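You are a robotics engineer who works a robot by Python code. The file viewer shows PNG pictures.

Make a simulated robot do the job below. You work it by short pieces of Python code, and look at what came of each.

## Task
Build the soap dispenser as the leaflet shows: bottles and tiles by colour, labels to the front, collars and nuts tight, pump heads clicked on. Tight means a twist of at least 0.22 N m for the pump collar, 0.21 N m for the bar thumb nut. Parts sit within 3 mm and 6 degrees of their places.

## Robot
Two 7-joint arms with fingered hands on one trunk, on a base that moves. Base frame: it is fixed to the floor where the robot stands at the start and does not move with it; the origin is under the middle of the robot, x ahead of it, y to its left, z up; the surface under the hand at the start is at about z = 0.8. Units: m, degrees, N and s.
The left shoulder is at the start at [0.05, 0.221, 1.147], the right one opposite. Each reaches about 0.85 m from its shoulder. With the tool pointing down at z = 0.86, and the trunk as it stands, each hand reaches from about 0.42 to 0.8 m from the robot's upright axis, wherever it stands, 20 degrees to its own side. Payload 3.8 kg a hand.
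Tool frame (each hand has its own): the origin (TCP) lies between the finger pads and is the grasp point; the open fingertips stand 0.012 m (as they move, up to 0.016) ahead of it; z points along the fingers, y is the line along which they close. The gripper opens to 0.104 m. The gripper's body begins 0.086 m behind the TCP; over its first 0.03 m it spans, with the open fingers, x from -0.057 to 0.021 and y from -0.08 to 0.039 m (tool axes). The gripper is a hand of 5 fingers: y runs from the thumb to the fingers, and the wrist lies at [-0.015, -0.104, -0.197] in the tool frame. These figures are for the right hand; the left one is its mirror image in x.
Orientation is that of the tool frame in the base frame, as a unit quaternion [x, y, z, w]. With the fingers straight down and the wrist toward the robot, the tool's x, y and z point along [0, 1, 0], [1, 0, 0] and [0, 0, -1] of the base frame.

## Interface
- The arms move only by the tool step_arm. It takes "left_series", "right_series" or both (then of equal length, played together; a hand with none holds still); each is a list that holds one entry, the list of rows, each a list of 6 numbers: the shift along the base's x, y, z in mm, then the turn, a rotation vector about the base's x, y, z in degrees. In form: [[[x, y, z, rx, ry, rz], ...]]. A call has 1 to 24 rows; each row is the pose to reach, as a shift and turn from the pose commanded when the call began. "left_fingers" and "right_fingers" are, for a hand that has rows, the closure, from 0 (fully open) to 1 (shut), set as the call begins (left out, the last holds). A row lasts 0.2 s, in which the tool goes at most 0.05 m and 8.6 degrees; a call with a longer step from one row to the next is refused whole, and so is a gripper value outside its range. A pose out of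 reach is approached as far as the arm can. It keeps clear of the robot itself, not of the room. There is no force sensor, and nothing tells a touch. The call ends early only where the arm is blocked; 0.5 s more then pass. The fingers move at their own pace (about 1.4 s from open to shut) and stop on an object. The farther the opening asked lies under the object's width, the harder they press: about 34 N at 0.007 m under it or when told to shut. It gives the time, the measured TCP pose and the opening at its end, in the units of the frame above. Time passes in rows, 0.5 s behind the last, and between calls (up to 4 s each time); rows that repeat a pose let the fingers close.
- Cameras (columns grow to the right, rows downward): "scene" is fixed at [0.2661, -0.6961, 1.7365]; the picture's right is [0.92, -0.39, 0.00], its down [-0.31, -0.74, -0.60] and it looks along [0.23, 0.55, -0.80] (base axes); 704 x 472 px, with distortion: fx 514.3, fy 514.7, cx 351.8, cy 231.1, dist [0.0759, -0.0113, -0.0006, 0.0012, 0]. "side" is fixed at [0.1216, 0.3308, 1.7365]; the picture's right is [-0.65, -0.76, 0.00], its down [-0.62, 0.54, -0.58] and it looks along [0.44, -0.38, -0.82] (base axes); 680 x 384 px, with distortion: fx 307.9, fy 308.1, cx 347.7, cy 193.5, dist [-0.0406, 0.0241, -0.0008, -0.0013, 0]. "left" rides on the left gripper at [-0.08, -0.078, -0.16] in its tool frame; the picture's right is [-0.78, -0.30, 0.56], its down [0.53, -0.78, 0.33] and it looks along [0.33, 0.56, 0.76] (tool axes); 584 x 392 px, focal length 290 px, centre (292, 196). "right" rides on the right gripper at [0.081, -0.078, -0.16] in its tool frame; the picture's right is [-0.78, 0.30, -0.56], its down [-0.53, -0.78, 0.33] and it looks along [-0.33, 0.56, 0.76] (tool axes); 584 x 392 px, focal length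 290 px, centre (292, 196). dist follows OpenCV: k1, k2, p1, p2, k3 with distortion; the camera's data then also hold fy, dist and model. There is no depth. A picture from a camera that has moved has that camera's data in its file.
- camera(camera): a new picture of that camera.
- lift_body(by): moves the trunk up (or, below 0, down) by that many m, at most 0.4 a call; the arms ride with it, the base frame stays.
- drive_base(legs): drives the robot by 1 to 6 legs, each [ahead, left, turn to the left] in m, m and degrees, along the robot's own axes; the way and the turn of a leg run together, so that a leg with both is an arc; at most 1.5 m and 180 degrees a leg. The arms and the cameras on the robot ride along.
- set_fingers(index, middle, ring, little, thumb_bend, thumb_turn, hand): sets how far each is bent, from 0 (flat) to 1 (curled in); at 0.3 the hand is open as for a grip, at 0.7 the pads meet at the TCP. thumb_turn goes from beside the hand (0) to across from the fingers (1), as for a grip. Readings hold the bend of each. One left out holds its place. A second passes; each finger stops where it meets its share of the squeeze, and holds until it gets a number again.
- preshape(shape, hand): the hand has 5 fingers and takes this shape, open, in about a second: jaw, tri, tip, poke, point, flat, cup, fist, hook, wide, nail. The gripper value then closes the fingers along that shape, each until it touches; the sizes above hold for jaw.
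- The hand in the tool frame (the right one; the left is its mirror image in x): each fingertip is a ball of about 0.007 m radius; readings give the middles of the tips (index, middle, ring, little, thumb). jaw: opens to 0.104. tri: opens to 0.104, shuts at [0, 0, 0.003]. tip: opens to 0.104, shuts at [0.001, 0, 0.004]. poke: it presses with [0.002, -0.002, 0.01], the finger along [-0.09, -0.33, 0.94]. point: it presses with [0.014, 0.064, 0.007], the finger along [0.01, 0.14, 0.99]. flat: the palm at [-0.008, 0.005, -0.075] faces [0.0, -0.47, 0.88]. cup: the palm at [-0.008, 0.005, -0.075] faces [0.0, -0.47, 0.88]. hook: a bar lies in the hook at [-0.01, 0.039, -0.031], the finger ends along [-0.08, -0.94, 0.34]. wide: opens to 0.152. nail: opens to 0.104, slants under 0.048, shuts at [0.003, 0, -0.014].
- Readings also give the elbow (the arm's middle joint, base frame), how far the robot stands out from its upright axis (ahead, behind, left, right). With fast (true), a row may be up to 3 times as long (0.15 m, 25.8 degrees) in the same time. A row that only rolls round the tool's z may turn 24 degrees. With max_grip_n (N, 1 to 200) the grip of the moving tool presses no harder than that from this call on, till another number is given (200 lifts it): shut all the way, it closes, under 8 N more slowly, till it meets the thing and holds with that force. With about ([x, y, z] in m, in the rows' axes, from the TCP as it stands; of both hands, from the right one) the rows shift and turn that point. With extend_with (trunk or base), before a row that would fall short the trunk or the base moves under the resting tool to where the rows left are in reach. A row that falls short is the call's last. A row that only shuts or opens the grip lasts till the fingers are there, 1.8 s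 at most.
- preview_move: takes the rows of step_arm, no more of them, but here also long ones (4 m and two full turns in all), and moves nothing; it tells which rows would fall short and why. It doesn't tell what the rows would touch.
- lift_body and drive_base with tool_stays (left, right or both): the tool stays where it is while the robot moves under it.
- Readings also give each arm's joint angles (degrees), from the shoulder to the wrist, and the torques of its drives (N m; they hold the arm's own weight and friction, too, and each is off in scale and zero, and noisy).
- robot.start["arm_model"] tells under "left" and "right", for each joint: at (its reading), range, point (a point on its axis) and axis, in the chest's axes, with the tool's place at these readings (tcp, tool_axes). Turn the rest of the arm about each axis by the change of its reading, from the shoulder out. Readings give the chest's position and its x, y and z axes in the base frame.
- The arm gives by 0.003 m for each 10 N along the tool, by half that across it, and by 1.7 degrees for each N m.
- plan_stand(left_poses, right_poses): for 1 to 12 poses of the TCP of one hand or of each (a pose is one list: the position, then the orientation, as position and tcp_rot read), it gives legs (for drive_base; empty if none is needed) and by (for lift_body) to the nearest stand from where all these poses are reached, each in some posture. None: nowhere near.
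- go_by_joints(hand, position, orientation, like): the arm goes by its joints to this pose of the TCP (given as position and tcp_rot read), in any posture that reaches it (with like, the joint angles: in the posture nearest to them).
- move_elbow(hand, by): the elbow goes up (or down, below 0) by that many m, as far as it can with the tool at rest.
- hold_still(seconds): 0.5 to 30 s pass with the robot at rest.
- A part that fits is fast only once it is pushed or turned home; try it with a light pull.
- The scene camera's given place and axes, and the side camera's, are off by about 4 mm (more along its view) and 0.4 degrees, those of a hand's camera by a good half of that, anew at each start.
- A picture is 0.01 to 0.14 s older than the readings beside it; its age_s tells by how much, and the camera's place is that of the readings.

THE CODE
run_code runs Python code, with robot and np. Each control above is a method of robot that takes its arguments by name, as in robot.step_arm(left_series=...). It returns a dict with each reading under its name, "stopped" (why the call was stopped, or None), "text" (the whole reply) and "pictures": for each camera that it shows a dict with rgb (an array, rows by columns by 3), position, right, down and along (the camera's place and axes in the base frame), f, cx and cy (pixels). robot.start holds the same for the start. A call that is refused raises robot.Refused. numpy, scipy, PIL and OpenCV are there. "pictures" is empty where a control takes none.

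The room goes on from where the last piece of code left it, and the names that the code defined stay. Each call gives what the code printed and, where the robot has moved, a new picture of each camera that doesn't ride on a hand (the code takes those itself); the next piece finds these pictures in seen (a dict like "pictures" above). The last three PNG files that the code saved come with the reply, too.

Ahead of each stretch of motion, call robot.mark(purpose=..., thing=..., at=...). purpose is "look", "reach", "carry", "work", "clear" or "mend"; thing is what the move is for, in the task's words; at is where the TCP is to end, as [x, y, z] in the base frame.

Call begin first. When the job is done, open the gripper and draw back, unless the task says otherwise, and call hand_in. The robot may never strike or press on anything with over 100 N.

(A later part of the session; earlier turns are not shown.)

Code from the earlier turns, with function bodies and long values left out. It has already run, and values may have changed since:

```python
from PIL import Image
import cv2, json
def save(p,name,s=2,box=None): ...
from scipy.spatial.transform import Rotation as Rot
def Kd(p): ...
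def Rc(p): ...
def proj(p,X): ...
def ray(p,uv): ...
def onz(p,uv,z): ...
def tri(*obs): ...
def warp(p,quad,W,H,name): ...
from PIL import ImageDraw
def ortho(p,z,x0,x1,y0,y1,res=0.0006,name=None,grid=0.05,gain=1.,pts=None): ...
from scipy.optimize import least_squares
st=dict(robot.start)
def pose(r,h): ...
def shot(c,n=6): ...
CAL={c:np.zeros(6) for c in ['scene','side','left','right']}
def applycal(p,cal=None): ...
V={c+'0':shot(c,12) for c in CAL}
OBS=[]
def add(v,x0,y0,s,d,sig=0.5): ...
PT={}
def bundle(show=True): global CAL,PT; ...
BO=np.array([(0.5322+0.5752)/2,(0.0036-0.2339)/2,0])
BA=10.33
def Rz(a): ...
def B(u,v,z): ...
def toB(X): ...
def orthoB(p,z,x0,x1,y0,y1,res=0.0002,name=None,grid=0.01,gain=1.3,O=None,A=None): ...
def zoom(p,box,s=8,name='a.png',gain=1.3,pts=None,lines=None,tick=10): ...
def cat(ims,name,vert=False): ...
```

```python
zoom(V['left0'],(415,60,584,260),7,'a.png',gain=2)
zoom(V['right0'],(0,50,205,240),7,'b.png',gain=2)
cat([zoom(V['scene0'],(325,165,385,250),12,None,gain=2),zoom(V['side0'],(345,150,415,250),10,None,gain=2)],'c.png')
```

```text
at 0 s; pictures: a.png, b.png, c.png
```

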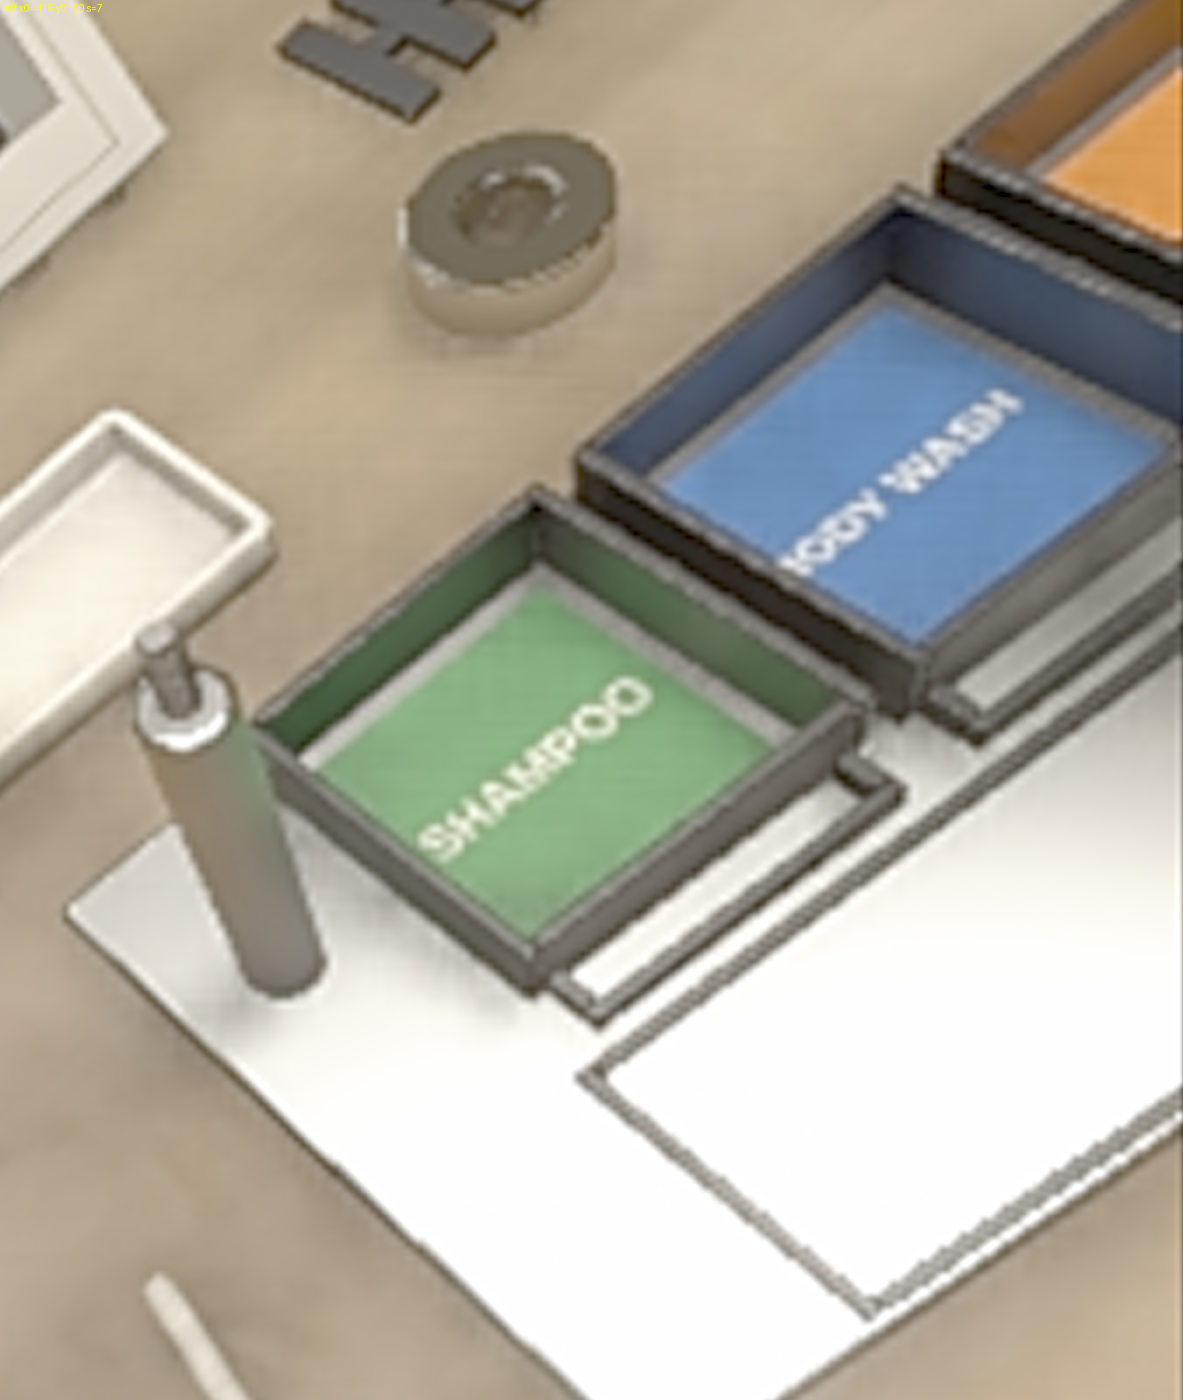

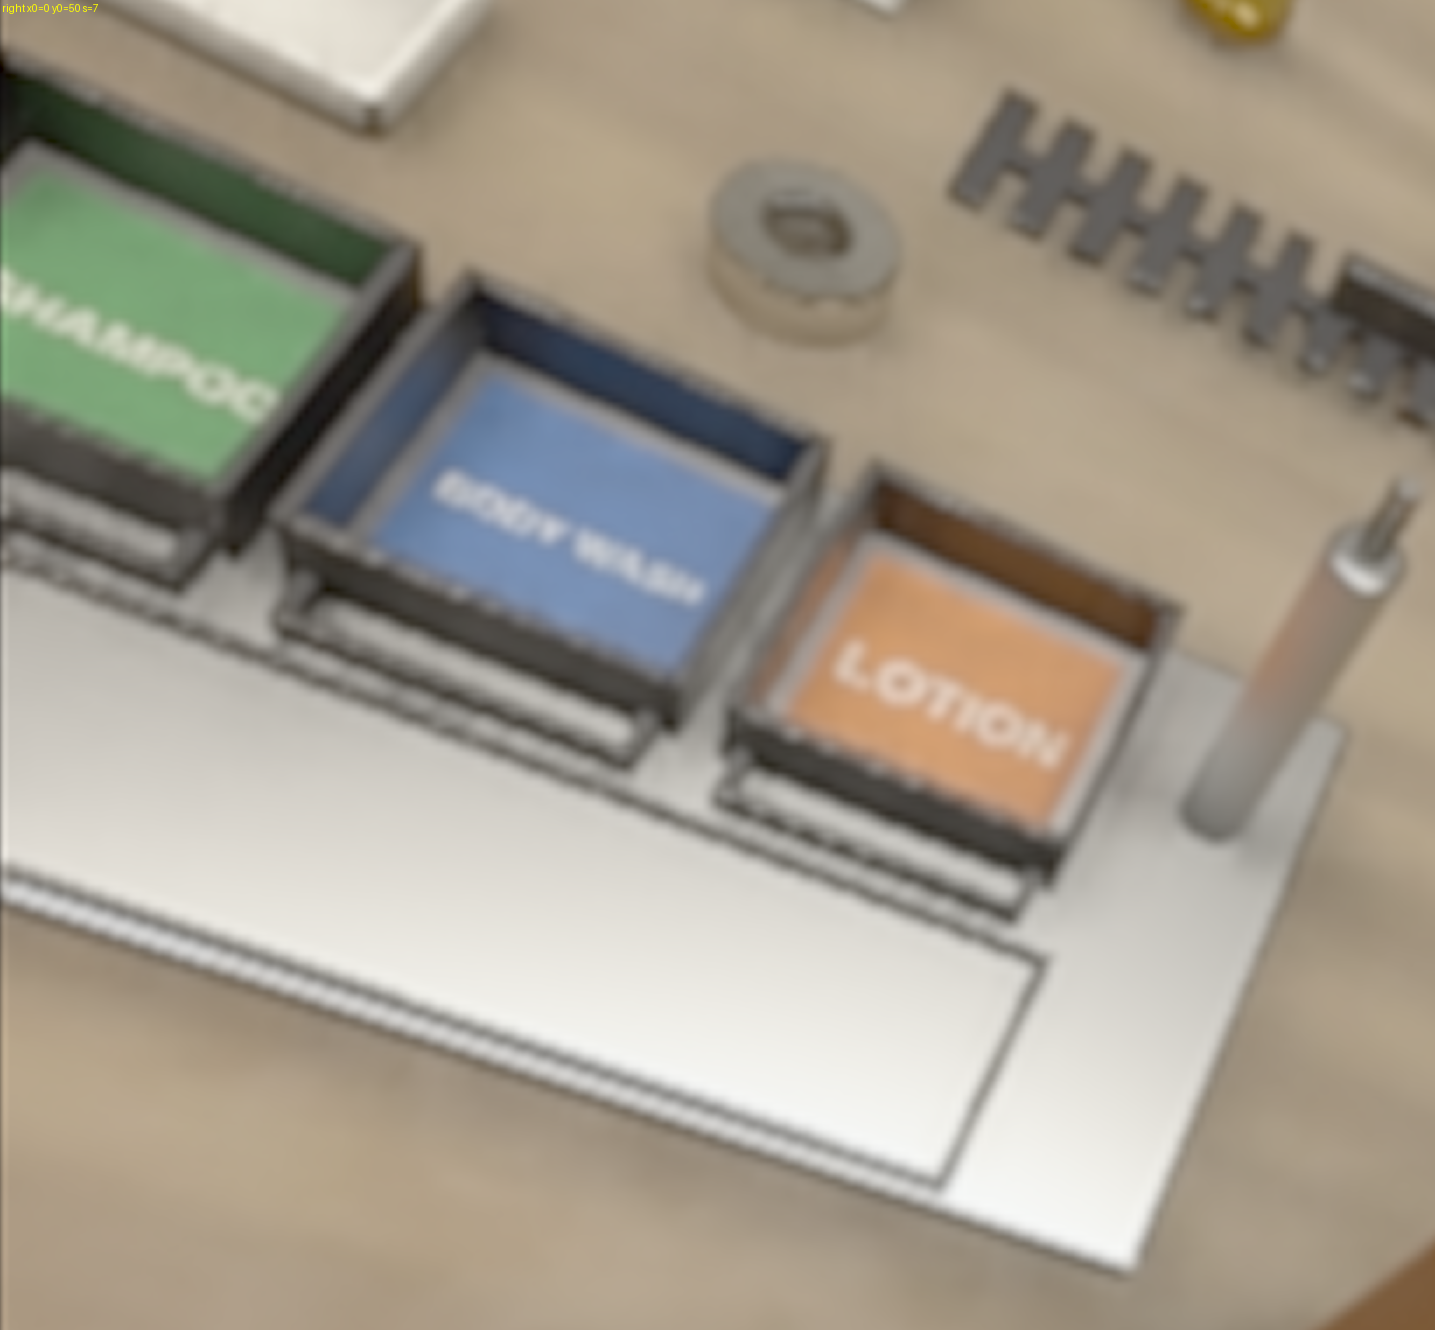

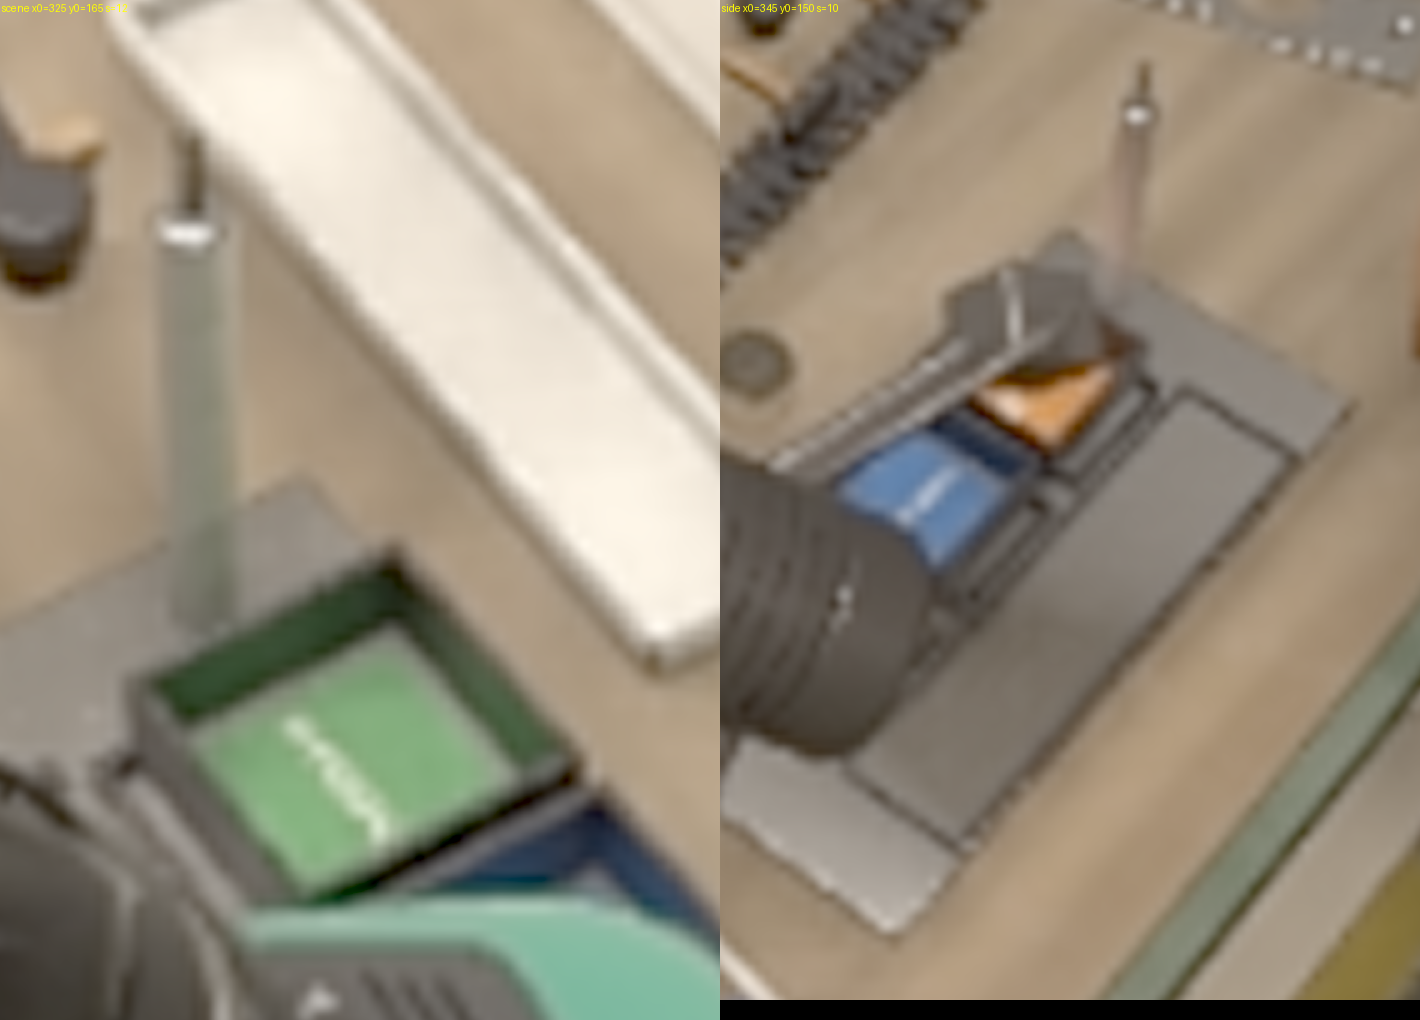

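```python
OBS[:]=[o for o in OBS if not(o[1] in('plFL','plFR','plNR') or (o[1]=='plNL' and o[0]=='side0'))]
add('left0',415,60,7,dict(gFL=(253,722),gFR=(537,485),gNL=(531,957),gNR=(868,705),bFL=(579,457),bFR=(898,188),bNL=(917,663),oFL=(941,152),sgL=(598,1015),sgR=(905,786),sbL=(982,730),frFL=(583,1077),frNL=(871,1314),plFL=(66,911),grFL=(278,45),grNL=(411,114)))
add('right0',0,50,7,dict(gFR=(420,243),gNR=(222,513),bFL=(470,270),bFR=(829,440),bNL=(272,518),bNR=(683,698),oFL=(873,460),oFR=(1183,607),oNL=(722,716),oNR=(1063,855),frFR=(1044,960),frNR=(940,1188),plNR=(1135,1271),plFR=(1348,731),grFL=(1011,90),grNL=(950,190)),0.7)
add('scene0',325,165,12,dict(gFL=(397,545),gFR=(585,757),gNL=(128,687),bFL=(603,785),plFL=(306,470)))
add('scene0',350,190,5,dict(plFR=(366,510),grFL=(414,189),grNL=(356,224)))
add('side0',345-72,150,10,dict(plFR=(1069,228),frFR=(1189,391),frNR=(1298,459),frNL=(962,854),frFL=(845,768),plNL=(893,940),plNR=(1354,408)))
add('left0',305,265,10,dict(toL=(113,1160),toR=(398,968),tgL=(590,823),tgR=(902,606),tbL=(1114,455),tbR=(1466,213)))
add('scene0',240,140,12,dict(toL=(175,137),toR=(282,272),tgL=(347,368),tbR=(655,765)))
add('side0',295-70,240,12,dict(tgL=(1158,482),tgR=(1277,345),tbL=(1358,250),tbR=(1468,122)))
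PAR=dict(bx=BO[0],by=BO[1],ba=10.33,zp=0.812,zw=0.832,zs=0.816,zf=0.814,zsh=0.921,zst=0.945,pitch=0.0685,hw=0.0315,post=0.1207,plF=0.035,plN=-0.098,plW=0.140,frF=-0.045,frN=-0.095,frW=0.103,sN=-0.040,sW=0.028)
def model(q):
    R=Rz(q['ba']).as_matrix();O=np.array([q['bx'],q['by'],0]);M={}
    for c,v in zip('gbo',[q['pitch'],0,-q['pitch']]):
        for a,su in(('F',1),('N',-1)):
            for b,sv in(('L',1),('R',-1)): M[c+a+b]=[su*q['hw'],v+sv*q['hw'],q['zw']]
        for b,sv in(('L',1),('R',-1)): M['s'+c+b]=[q['sN'],v+sv*q['sW'],q['zs']]
    for b,sv in(('L',1),('R',-1)):
        M['stud'+b]=[0,sv*q['post'],q['zst']];M['sh'+b]=[0,sv*q['post'],q['zsh']]
        for a in 'FN':
            M['pl'+a+b]=[q['pl'+a],sv*q['plW'],q['zp']];M['fr'+a+b]=[q['fr'+a],sv*q['frW'],q['zf']]
    return {k:O+R@np.array(v) for k,v in M.items()}
PAR0=dict(PAR)
EXTRA=[]
def bundle(show=True):
    global CAL,PT,BO,BA
    mk=list(model(PAR)); pk=list(PAR)
    names=sorted({k for v,k,u,s in OBS if sum(1 for o in OBS if o[1]==k)>1 and k not in mk})
    alln=names+mk
    cams=list(CAL)
    X0=[tri(*[(applycal(V[v]),u) for v,k,u,s in OBS if k==n])[0] for n in names]
    byv={}
    for v,k,u,s in OBS:
        if k in alln: byv.setdefault(v,[]).append((alln.index(k),u,s))
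    hv=[v for v in byv if V[v]['cam'] in('left','right')]
    nX=24+3*len(names); nV=nX+6*len(hv)
    def res(x,det=False):
        q=dict(zip(pk,x[nV:]));M=model(q)
        r=[];X=np.vstack([x[24:nX].reshape(-1,3),[M[k] for k in mk]]);D={}
        for v,l in byv.items():
            i=cams.index(V[v]['cam']); c=x[6*i:6*i+6].copy()
            if v in hv: j=hv.index(v); c+=x[nX+6*j:nX+6*j+6]
            p=applycal(V[v],c)
            e=proj(p,X[[a[0] for a in l]])-np.array([a[1] for a in l]); D[v]=e
            r.append((e/np.array([a[2] for a in l])[:,None]).ravel())
        for i,c in enumerate(cams):
            k=1 if c in('scene','side') else 0.55
            r.append(x[6*i:6*i+6]/(k*np.array([.003,.003,.005,.005,.005,.005])))
        r.append((x[nX:nV].reshape(-1,6)/np.array([.0003]*3+[.001]*3)).ravel())
        r.append([(q[k]-PAR0[k])/(5 if k=='ba' else 0.01) for k in pk])
        for f in EXTRA: r.append(np.ravel(f(dict(zip(alln,X)),q,{c:x[6*i:6*i+6] for i,c in enumerate(cams)})))
        return D if det else np.concatenate(r)
    x0=np.concatenate([np.concatenate([CAL[c] for c in cams]),np.ravel(X0),np.zeros(6*len(hv)),[PAR[k] for k in pk]])
    s=least_squares(res,x0,loss='soft_l1',f_scale=2,x_scale='jac',max_nfev=25)
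    for i,c in enumerate(cams): CAL[c]=s.x[6*i:6*i+6]
    PT={n:s.x[24+3*i:27+3*i] for i,n in enumerate(names)}
    PAR.update(dict(zip(pk,s.x[nV:]))); BO=np.array([PAR['bx'],PAR['by'],0]); BA=PAR['ba']
    for v in V: V[v]=applycal(V[v])
    D=res(s.x,True)
    for c in cams: print(c,(CAL[c][:3]*1000).round(1),np.degrees(CAL[c][3:]).round(2))
    for v in D: print(v,'rms %.2f'%np.sqrt((D[v]**2).mean()),[(alln[a[0]],e.round(1).tolist()) for a,e in zip(byv[v],D[v]) if np.abs(e).max()>1])
    print({k:round(float(v),4) for k,v in PAR.items()})
    if show:
        for n in names: print(n,PT[n],toB(PT[n])[:2])
bundle()
```

```text
scene [-0.6 -0.4 -0.4] [-0.31  0.13 -0.15]
side [-1.   0.3 -0.8] [0.   0.33 0.06]
left [ 0.4 -1.3  4.1] [0.   0.09 0.05]
right [-0.3  0.9 -3.8] [0.17 0.11 0.04]
left0 rms 0.34 [('gFL', [-1.3, 1.0]), ('gNR', [0.6, -1.4])]
right0 rms 0.47 [('gNR', [-0.2, -1.8]), ('bNR', [-0.6, -1.2]), ('oNL', [0.3, -1.1])]
scene0 rms 0.26 []
side0 rms 0.26 []
{'bx': 0.5532, 'by': -0.115, 'ba': 10.2043, 'zp': 0.8111, 'zw': 0.8352, 'zs': 0.8198, 'zf': 0.8143, 'zsh': 0.9216, 'zst': 0.9453, 'pitch': 0.0682, 'hw': 0.0304, 'post': 0.1209, 'plF': 0.035, 'plN': -0.0976, 'plW': 0.1401, 'frF': -0.0451, 'frN': -0.0953, 'frW': 0.1034, 'sN': -0.0401, 'sW': 0.0276}
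barF [ 0.8206 -0.3271  0.8114] [ 0.2255 -0.2561]
barN [ 0.598  -0.4209  0.8096] [-0.0101 -0.309 ]
bneck [0.5923 0.2425 0.9348] [0.1017 0.3449]
col1 [ 0.6346 -0.1055  0.8253] [ 0.0818 -0.0051]
gneck [0.4881 0.1883 0.9346] [-0.0104  0.31  ]
grFL [ 0.7102 -0.1064  0.8089] [ 0.156  -0.0194]
grNL [ 0.6767 -0.113   0.8078] [ 0.1219 -0.0199]
leaf [ 0.7086 -0.0798  0.8083] [0.1591 0.0071]
nut1 [ 0.7755 -0.1253  0.8216] [ 0.2169 -0.0495]
nut2 [ 0.8344 -0.1979  0.8195] [ 0.262  -0.1314]
oneck [ 0.4783 -0.3387  0.935 ] [-0.1134 -0.2069]
p1tip [0.4938 0.0529 0.8078] [-0.0288  0.1757]
rk1 [ 0.9087 -0.4293  0.904 ] [ 0.2942 -0.3723]
rk2 [ 0.8493 -0.44    0.904 ] [ 0.2338 -0.3723]
rk3 [ 0.7893 -0.4509  0.9037] [ 0.1728 -0.3724]
tbL [0.4308 0.1112 0.8361] [-0.0804  0.2442]
tbR [0.4392 0.0647 0.833 ] [-0.0804  0.197 ]
tgL [0.4172 0.1885 0.8331] [-0.0802  0.3228]
tgR [0.4257 0.1423 0.832 ] [-0.08    0.2758]
toL [0.4035 0.2683 0.8302] [-0.0795  0.4037]
toR [0.4112 0.2197 0.8326] [-0.0805  0.3546]
trFL [0.6136 0.1621 0.8192] [0.1085 0.262 ]
trFR [ 0.648  -0.0339  0.8199] [0.1077 0.063 ]
trNL [0.5732 0.1541 0.82  ] [0.0674 0.2613]
trNR [ 0.6076 -0.041   0.8176] [0.0666 0.0632]
at 0 s; pictures: none, as the robot has not moved
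```

```python
AM=robot.start['arm_model']
def rod(a,t):
    K=np.array([[0,-a[2],a[1]],[a[2],0,-a[0]],[-a[1],a[0],0]]);return np.eye(3)+np.sin(t)*K+(1-np.cos(t))*K@K
def fk(h,q,s=None,jac=False):
    s=s or st; m=AM[h]; C=np.array(s['chest axes']).T; c=np.array(s['chest position'])
    R=C.copy();t=c.copy();pts=[];axs=[]
    for i in range(7):
        a=np.array(m['axis'][i]);a=a/np.linalg.norm(a);p=np.array(m['point'][i])
        pts.append(R@p+t);axs.append(R@a)
        Ri=rod(a,np.radians(q[i]-m['at'][i])); t=t+R@(p-Ri@p);R=R@Ri
    X=R@np.array(m['tcp'])+t; T=R@np.array(m['tool_axes']).T
    if jac:
        J=np.array([np.concatenate([np.cross(a,X-p),a]) for a,p in zip(axs,pts)]).T
        return X,T,J,pts
    return X,T
def ik(h,X,R,q0=None,s=None,it=150):
    s=s or st; q=np.array(s[h+'_joint angles'] if q0 is None else q0,float); rg=np.array(AM[h]['range']); Rm=R.as_matrix()
    mid=rg.mean(1);half=(rg[:,1]-rg[:,0])/2
    for k in range(it):
        x,T,J,pts=fk(h,q,s,True)
        e=np.concatenate([X-x,Rot.from_matrix(Rm@T.T).as_rotvec()])
        W=np.diag([1,1,1,.2,.2,.2]);Jw=W@J;ew=W@e
        n=(q-mid)/half; g=-n**7*0.05
        free=np.ones(7,bool)
        for _ in range(3):
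            Jf=Jw*free; Ji=Jf.T@np.linalg.inv(Jf@Jf.T+1e-5*np.eye(6))
            dq=Ji@ew+((np.eye(7)-Ji@Jf)@(g*free))*(k<it-10)
            bad=((q>=rg[:,1]-1e-6)&(dq>0))|((q<=rg[:,0]+1e-6)&(dq<0))
            if not (bad&free).any():break
            free&=~bad
        dq*=min(1,0.2/(np.abs(dq).max()+1e-9))
        q=np.clip(q+np.degrees(dq),rg[:,0],rg[:,1])
    return q,np.linalg.norm(e[:3]),np.degrees(np.linalg.norm(e[3:])),pts[3]
RD=Rot.from_matrix(np.array([[0,1,0],[1,0,0],[0,0,-1.]]).T)
def down(yaw,pitch=0,roll=0):
    # yaw about z; pitch>0: fingers point forward (hand leans back to the robot); roll about heading axis
    return Rz(yaw)*Rot.from_euler('y',-pitch,degrees=True)*Rot.from_euler('x',roll,degrees=True)*RD
def rowof(X0,R0,X,R): return list((np.asarray(X)-X0)*1000)+list(np.degrees((R*R0.inv()).as_rotvec()))
CMD={h:pose(st,h) for h in('left','right')}
def prev(h,poses,**k):
    rows=[rowof(*CMD[h],X,R) for X,R in poses]
    r=robot.preview_move(**{h+'_series':[rows]},**k); print(r['text']); return r
def show_ik(h,X,R,**k):
    q,e,a,el=ik(h,np.asarray(X),R,it=60,**k); print(h,np.round(X,3),q.round(0),'err %.3f %.1f'%(e,a),'elbow',el.round(2))
for v in(0.3795,0.30,0.221): show_ik('left',B(-0.08,v,0.835),down(BA))
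for v in(0.068,0,-0.068): show_ik('left',B(-0.034,v,0.845),down(BA))
prev('left',[(B(-0.08,0.221,0.9),down(BA)),(B(-0.08,0.221,0.835),down(BA)),(B(-0.034,0,0.845),down(BA)),(B(-0.034,-0.068,0.845),down(BA)),(B(-0.08,0.38,0.835),down(BA))])
for y in range(-120,121,20): print(y,end=' ');show_ik('left',B(0,0.068,0.945),down(BA+y))
for y in range(-120,121,20): print(y,end=' ');show_ik('right',B(0,-0.068,0.945),down(BA+y))
```

```text
left [0.407 0.244 0.835] [ 17.  72. -31. 139.  28. -75.  70.] err 0.000 0.0 elbow [0.09 0.49 1.05]
left [0.421 0.166 0.835] [ 35.  54. -49. 135.  20. -90.  71.] err 0.000 0.0 elbow [0.15 0.44 0.99]
left [0.435 0.088 0.835] [ 46.  39. -61. 127.  17. -98.  76.] err 0.000 0.0 elbow [0.21 0.38 0.96]
left [ 0.508 -0.054  0.845] [ 62.  10. -70.  96.  18. -97.  78.] err 0.000 0.0 elbow [0.29 0.25 0.98]
left [ 0.52  -0.121  0.845] [ 67.  -2. -73.  80.  18. -95.  80.] err 0.000 0.0 elbow [0.3  0.18 1.  ]
left [ 0.532 -0.188  0.845] [ 72. -16. -76.  59.  21. -88.  81.] err 0.000 0.0 elbow [0.3  0.11 1.03]
every row is in reach
left fingertips at the last pose, as now bent (base frame): [[0.465, 0.25, 0.832], [0.463, 0.267, 0.831], [0.461, 0.284, 0.835], [0.455, 0.298, 0.854], [0.348, 0.235, 0.833]]
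-120 left [ 0.541 -0.048  0.945] [ 79.   7. -55.  59.  90. -91. -64.] err 0.000 0.0 elbow [0.33 0.24 1.07]
-100 left [ 0.541 -0.048  0.945] [ 73.  13. -52.  74.  81. -83. -41.] err 0.000 0.0 elbow [0.32 0.27 1.04]
-80 left [ 0.541 -0.048  0.945] [ 70.  17. -52.  85.  69. -78. -16.] err 0.000 0.0 elbow [0.31 0.28 1.03]
-60 left [ 0.541 -0.048  0.945] [ 69.  18. -54.  93.  55. -77.   9.] err 0.000 0.0 elbow [0.31 0.29 1.02]
-40 left [ 0.541 -0.048  0.945] [ 69.  18. -58.  97.  42. -83.  33.] err 0.000 0.0 elbow [0.31 0.29 1.02]
-20 left [ 0.541 -0.048  0.945] [ 72.  15. -63.  97.  34. -92.  55.] err 0.000 0.0 elbow [0.32 0.27 1.03]
0 left [ 0.541 -0.048  0.945] [  76.   10.  -67.   92.   31. -102.   75.] err 0.000 0.0 elbow [0.33 0.25 1.05]
20 left [ 0.541 -0.048  0.945] [  86.    5.  -78.   84.   40. -108.   97.] err 0.000 0.0 elbow [0.34 0.22 1.09]
40 left [ 0.541 -0.048  0.945] [ 102.   -1.  -95.   73.   63. -106.  120.] err 0.000 0.0 elbow [0.34 0.19 1.16]
60 left [ 0.541 -0.048  0.945] [ 107.  -10. -104.   58.   80. -108.  134.] err 0.000 0.0 elbow [0.33 0.14 1.18]
80 left [ 0.541 -0.048  0.945] [ 106.  -19. -109.   38.   90. -113.  142.] err 0.000 0.0 elbow [0.32 0.1  1.17]
100 left [ 0.541 -0.048  0.945] [ 105.  -23. -115.   27.  103. -115.  155.] err 0.008 2.7 elbow [0.31 0.08 1.17]
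120 left [ 0.541 -0.048  0.945] [ 106.  -23. -123.   23.  120. -115.  171.] err 0.016 5.4 elbow [0.31 0.09 1.17]
-120 right [ 0.565 -0.182  0.945] [ -66.  147.   70.   86.   90. -104.  158.] err 0.032 10.4 elbow [ 0.3  -0.36  1.21]
-100 right [ 0.565 -0.182  0.945] [ -66.  147.   70.   90.   81. -102.  142.] err 0.021 6.9 elbow [ 0.3  -0.36  1.21]
-80 right [ 0.565 -0.182  0.945] [-66. 147.  69.  94.  73. -98. 127.] err 0.008 2.5 elbow [ 0.3  -0.36  1.21]
-60 right [ 0.565 -0.182  0.945] [-57. 147.  58.  99.  73. -84. 115.] err 0.000 0.0 elbow [ 0.29 -0.36  1.24]
-40 right [ 0.565 -0.182  0.945] [-50. 143.  51. 106.  71. -69. 101.] err 0.000 0.0 elbow [ 0.27 -0.38  1.26]
-20 right [ 0.565 -0.182  0.945] [-45. 138.  45. 109.  70. -53.  83.] err 0.000 0.0 elbow [ 0.25 -0.4   1.27]
0 right [ 0.565 -0.182  0.945] [-42. 135.  40. 108.  78. -39.  58.] err 0.000 0.0 elbow [ 0.24 -0.41  1.27]
20 right [ 0.565 -0.182  0.945] [-43. 133.  39. 103. 101. -30.  18.] err 0.000 0.0 elbow [ 0.23 -0.42  1.26]
40 right [ 0.565 -0.182  0.945] [-50. 131.  47.  95. 125. -36. -25.] err 0.000 0.0 elbow [ 0.24 -0.43  1.24]
60 right [ 0.565 -0.182  0.945] [-57. 133.  54.  85. 140. -49. -56.] err 0.000 0.0 elbow [ 0.25 -0.42  1.22]
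80 right [ 0.565 -0.182  0.945] [-63. 138.  58.  73. 146. -65. -78.] err 0.000 0.0 elbow [ 0.28 -0.4   1.21]
100 right [ 0.565 -0.182  0.945] [-66. 147.  58.  60. 151. -80. -98.] err 0.000 0.0 elbow [ 0.3  -0.36  1.2 ]
120 right [ 0.565 -0.182  0.945] [ -66.  147.   60.   61.  147.  -87. -112.] err 0.014 4.6 elbow [ 0.3  -0.36  1.2 ]
at 0 s; pictures: scene, side
```

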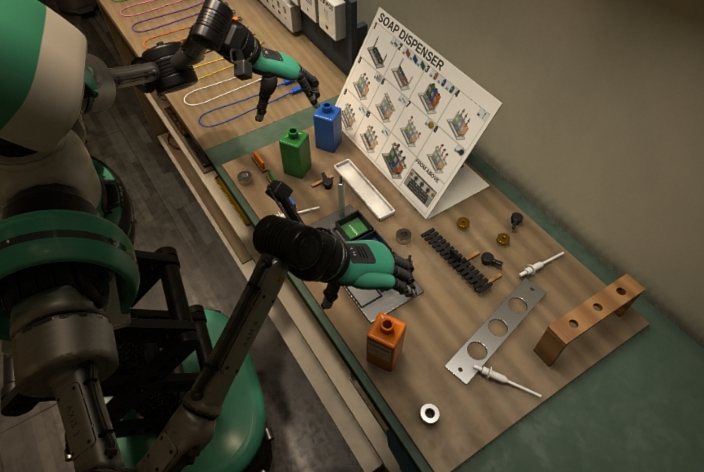

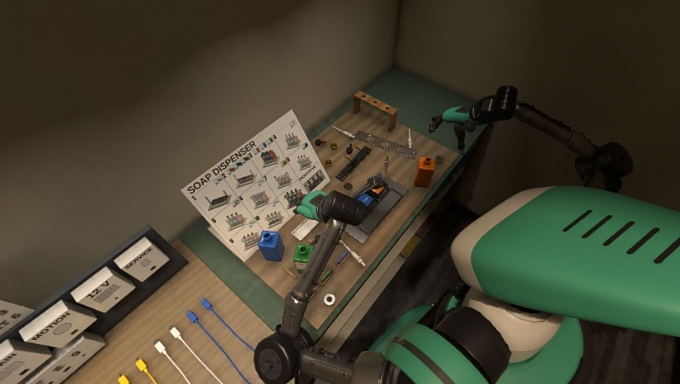

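```python
from scipy.spatial.transform import Slerp
LOG=[]
def upd(r):
    global st
    st={**st,**{k:v for k,v in r.items() if k not in('pictures','text')}}
    LOG.append(dict(st))
    if r.get('stopped'): print('STOPPED:',r['stopped'])
    return r
def rep(h):
    X,R=pose(st,h); e=(X-CMD[h][0])*1000; a=np.degrees((R*CMD[h][1].inv()).as_rotvec())
    print(h,'t',st['t'],'B',(toB(X)*1000).round(1),'err',e.round(1),a.round(1),'open',st[h+'_opening'],'q',st[h+'_joint angles'],'tq',st[h+'_joint torques'])
def path(h,way,v=0.04,w=7.5,ease=True,start=None):
    # rows along waypoints [(X,R),...]; corners rounded, eased at the ends
    P_=[start or CMD[h]]+[(np.asarray(X,float),R) for X,R in way]
    d=[max(np.linalg.norm(b[0]-a[0])/v,np.degrees((b[1]*a[1].inv()).magnitude())/w,1e-6) for a,b in zip(P_,P_[1:])]
    T=np.concatenate([[0],np.cumsum(d)]); tot=T[-1]
    n=int(np.ceil(tot-1e-6))
    if ease and tot>2:
        n=int(np.ceil(tot+1.2)); wts=np.ones(n);wts[0]=0.55;wts[-1]=0.3
        if n>4: wts[-2]=0.75; 
        if wts.sum()<tot: wts=np.insert(wts,1,1.)
    else: wts=np.ones(max(n,1))
    ts=np.minimum(np.cumsum(wts)/wts.sum()*tot,tot)
    sl=Slerp(T,Rot.concatenate([p[1] for p in P_])); XX=np.array([p[0] for p in P_])
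    return [(np.array([np.interp(t,T,XX[:,i]) for i in range(3)]),sl(t)) for t in ts]
def play(L=None,R=None,lf=None,rf=None,quiet=False,**k):
    seq={'left':L,'right':R}; seq={h:list(s) for h,s in seq.items() if s}
    n=max(len(s) for s in seq.values())
    for h in seq: seq[h]+=[seq[h][-1]]*(n-len(seq[h]))
    i=0;nc=int(np.ceil(n/24));m=int(np.ceil(n/nc))
    while i<n:
        a=dict(k)
        for h in seq: a[h+'_series']=[[rowof(*CMD[h],X,Q) for X,Q in seq[h][i:i+m]]]
        if i==0:
            if lf is not None:a['left_fingers']=float(lf)
            if rf is not None:a['right_fingers']=float(rf)
        r=upd(robot.step_arm(**a)); i+=m
        for h in seq: CMD[h]=seq[h][min(i,n)-1]
        first=r['text'].split('\nt:')[0] if not r['text'].startswith('t:') else ''
        if first: print('TEXT:',first[:600])
        if r['stopped']: break
    if not quiet:
        for h in seq: rep(h)
    return r
def go(h,way,f=None,v=0.04,w=7.5,hold=0,**k):
    s=path(h,way,v,w); s+=[s[-1]]*hold
    return play(**{('L' if h=='left' else 'R'):s,('lf' if h=='left' else 'rf'):f},**k)
def grip(h,f,n=1,**k): return play(**{('L' if h=='left' else 'R'):[CMD[h]]*n,('lf' if h=='left' else 'rf'):f},**k)
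def mark(p,t,at): robot.mark(purpose=p,thing=t,at=[float(x) for x in at])
def lean(yaw,a):  # closing axis stays level; the hand's body leans by a toward tool -x (a>0)
    return down(yaw)*Rot.from_euler('y',a,degrees=True)
Rt=lean(BA-90,35)
print(Rt.as_matrix())
for X in [B(-0.08,0.30,0.90),B(-0.08,0.30,0.833),B(-0.034,0.068,0.84),B(-0.034,-0.068,0.84),B(-0.08,0.38,0.833)]: show_ik('left',X,Rt)
mark('reach','green tile',B(-0.08,0.30,0.833))
r=upd(robot.preshape(shape='tip',hand='left'));print(r['text'])
```

```text
[[ 0.8062  0.1772  0.5645]
 [ 0.1451 -0.9842  0.1016]
 [ 0.5736  0.     -0.8192]]
left [0.421 0.166 0.9  ] [ 32.  81. -39. 141.  56. -40. -28.] err 0.000 0.0 elbow [0.1  0.51 1.1 ]
left [0.421 0.166 0.833] [ 30.  77. -50. 135.  43. -33. -25.] err 0.000 0.0 elbow [0.1  0.5  1.07]
left [ 0.508 -0.054  0.84 ] [ 62.  29. -75. 108.  30. -54. -10.] err 0.000 0.0 elbow [0.27 0.34 0.99]
left [ 0.532 -0.188  0.84 ] [ 71.   3. -83.  82.  30. -52.  -4.] err 0.000 0.0 elbow [0.31 0.21 1.02]
left [0.407 0.245 0.833] [  5.  99. -31. 134.  55. -11. -30.] err 0.000 0.0 elbow [0.08 0.51 1.18]
t: 0.9
left_position: [0.4667, 0.1203, 1.0536]
left_tcp_rot: [0.707, 0.707, 0.0, 0.001]
left_opening: 0.1033
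left_shape: tip
left_bend: [0.31, 0.9, 0.92, 0.92, 0.3, 0.97]
left_fingertips: [[0.0005, 0.0575, 0.0032], [0.0092, -0.0039, -0.0421], [0.0249, -0.008, -0.0497], [0.036, -0.0101, -0.0551], [0.0, -0.0583, 0.0022]]
left_joint angles: [66.8, 34.3, -37.2, 125.3, 45.1, -115.2, 54.1]
left_joint torques: [14.81, 0.68, 5.68, 0.84, -0.5, 0.58, 0.0]
left_elbow: [0.2757, 0.3686, 1.0374]
right_position: [0.4366, -0.3314, 1.0637]
right_tcp_rot: [0.707, 0.707, 0.0, 0.0]
right_opening: 0.1038
right_shape: jaw
right_bend: [0.3, 0.3, 0.3, 0.3, 0.3, 0.97]
right_fingertips: [[0.0064, 0.0589, 0.0023], [-0.0107, 0.0595, 0.0042], [-0.0286, 0.0588, 0.0001], [-0.0425, 0.0572, -0.0186], [0.0001, -0.0588, 0.0028]]
right_joint angles: [13.9, 84.4, 18.6, 127.6, 78.4, -82.9, 36.0]
right_joint torques: [4.86, 10.24, 8.63, -0.13, -0.23, 0.96, 0.21]
right_elbow: [0.0801, -0.5156, 1.1312]
trunk travel left (down, up): [-0.225, 0.231]
robot x, y, heading: [-0.0016, 0.0022, -0.2]
stands out: [0.533, 0.316, 0.443, 0.583]
chest position: [0.0115, 0.0009, 1.1527]
chest axes: [[0.99, 0.0, -0.141], [0.0, 1.0, 0.0001], [0.141, -0.0001, 0.99]]
at 1 s; pictures: scene, side
```

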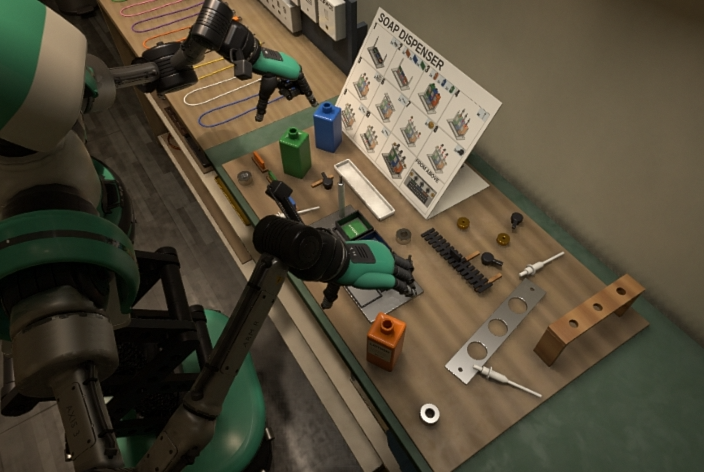

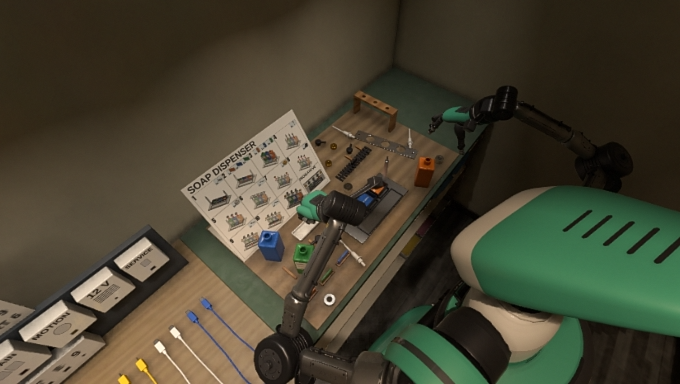

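```python
Rt=lean(BA-90,27)
X=B(-0.092,0.2995,0.885)
go('left',[(B(-0.095,0.28,0.97),lean(BA-70,20)),(X,Rt)],f=0.36)
print(st['left_fingertips'],st['chest position'],st['chest axes'])
V['left1']=shot('left',10); V['scene1']=shot('scene',10)
zoom(V['left1'],(0,0,584,392),3,'a.png',pts=[PT[k] for k in PT]+list(model(PAR).values()))
```

```text
left t 3.9 B [-93.2 300.  885.2] err [-1.2  0.3  0.2] [ 0.2 -0.3 -0. ] open 0.0664 q [33.1, 78.9, -40.0, 138.5, 66.0, -43.8, -31.4] tq [8.5, 6.02, 6.1, 2.13, 0.02, 0.99, 0.08]
[[-0.0005, 0.0404, 0.0042], [0.009, -0.0036, -0.0467], [0.0244, -0.0067, -0.0551], [0.0357, -0.0086, -0.0607], [0.0004, -0.0423, 0.0031]] [0.0116, 0.0011, 1.1525] [[0.99, 0.0, -0.1412], [0.0, 1.0, -0.0001], [0.1412, 0.0001, 0.99]]
at 4 s; pictures: scene, side, a.png
```

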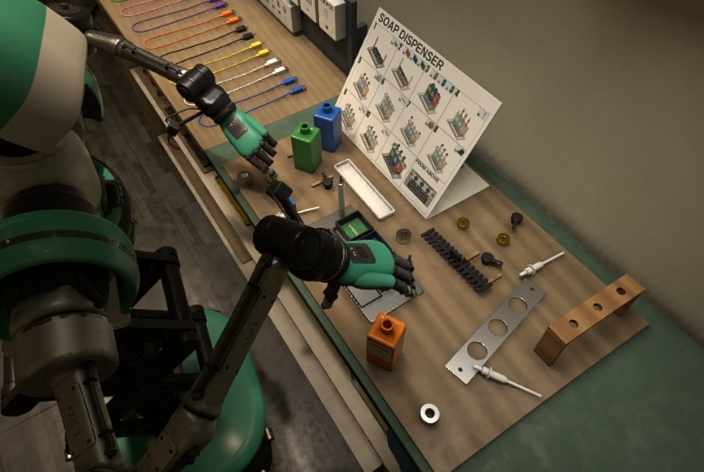

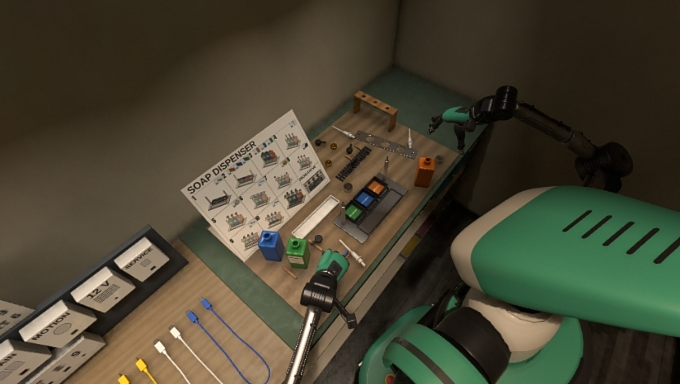

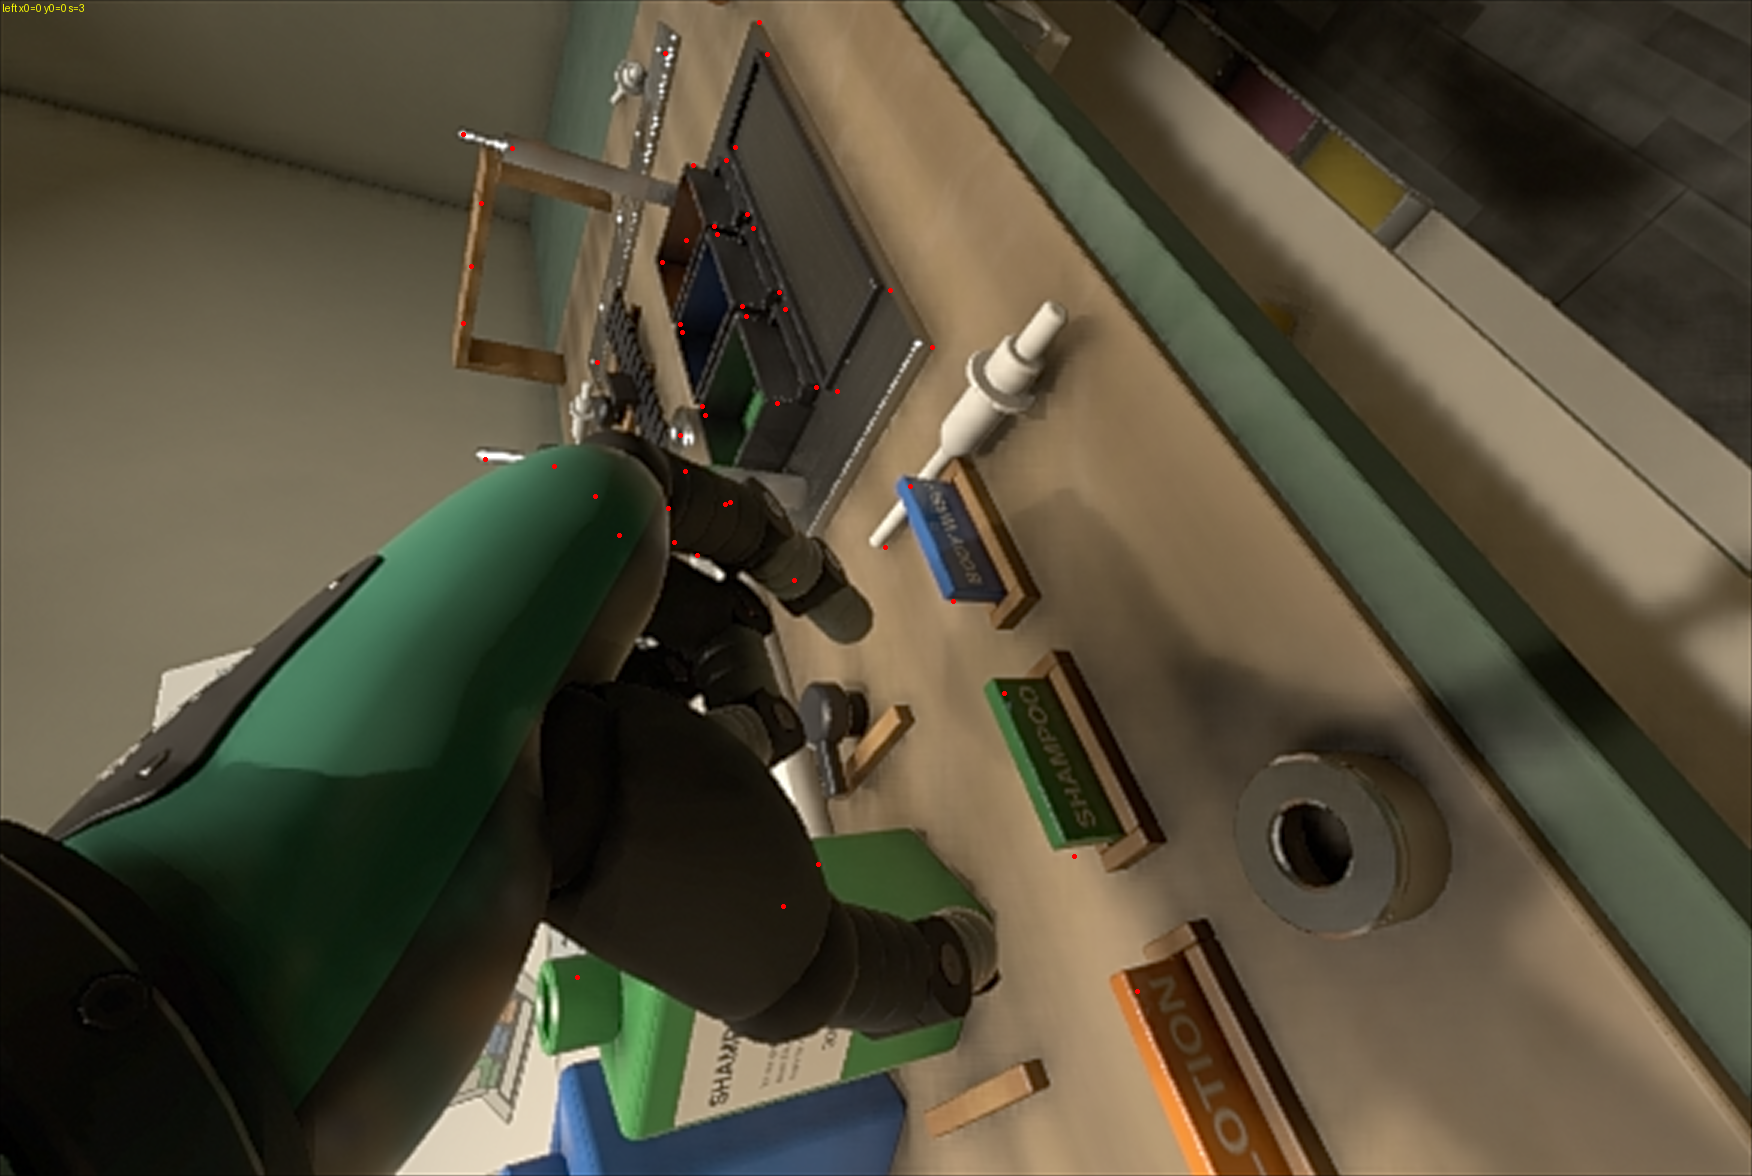

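```python
V['side1']=shot('side',10)
cat([zoom(V['scene0'],(210,80,370,220),5,None),zoom(V['scene1'],(210,80,370,220),5,None)],'a.png')
cat([zoom(V['side0'],(240,200,380,330),6,None),zoom(V['side1'],(240,200,380,330),6,None)],'b.png')
zoom(V['left1'],(290,140,490,392),6,'c.png',gain=1.6)
```

```text
at 4 s; pictures: a.png, b.png, c.png
```

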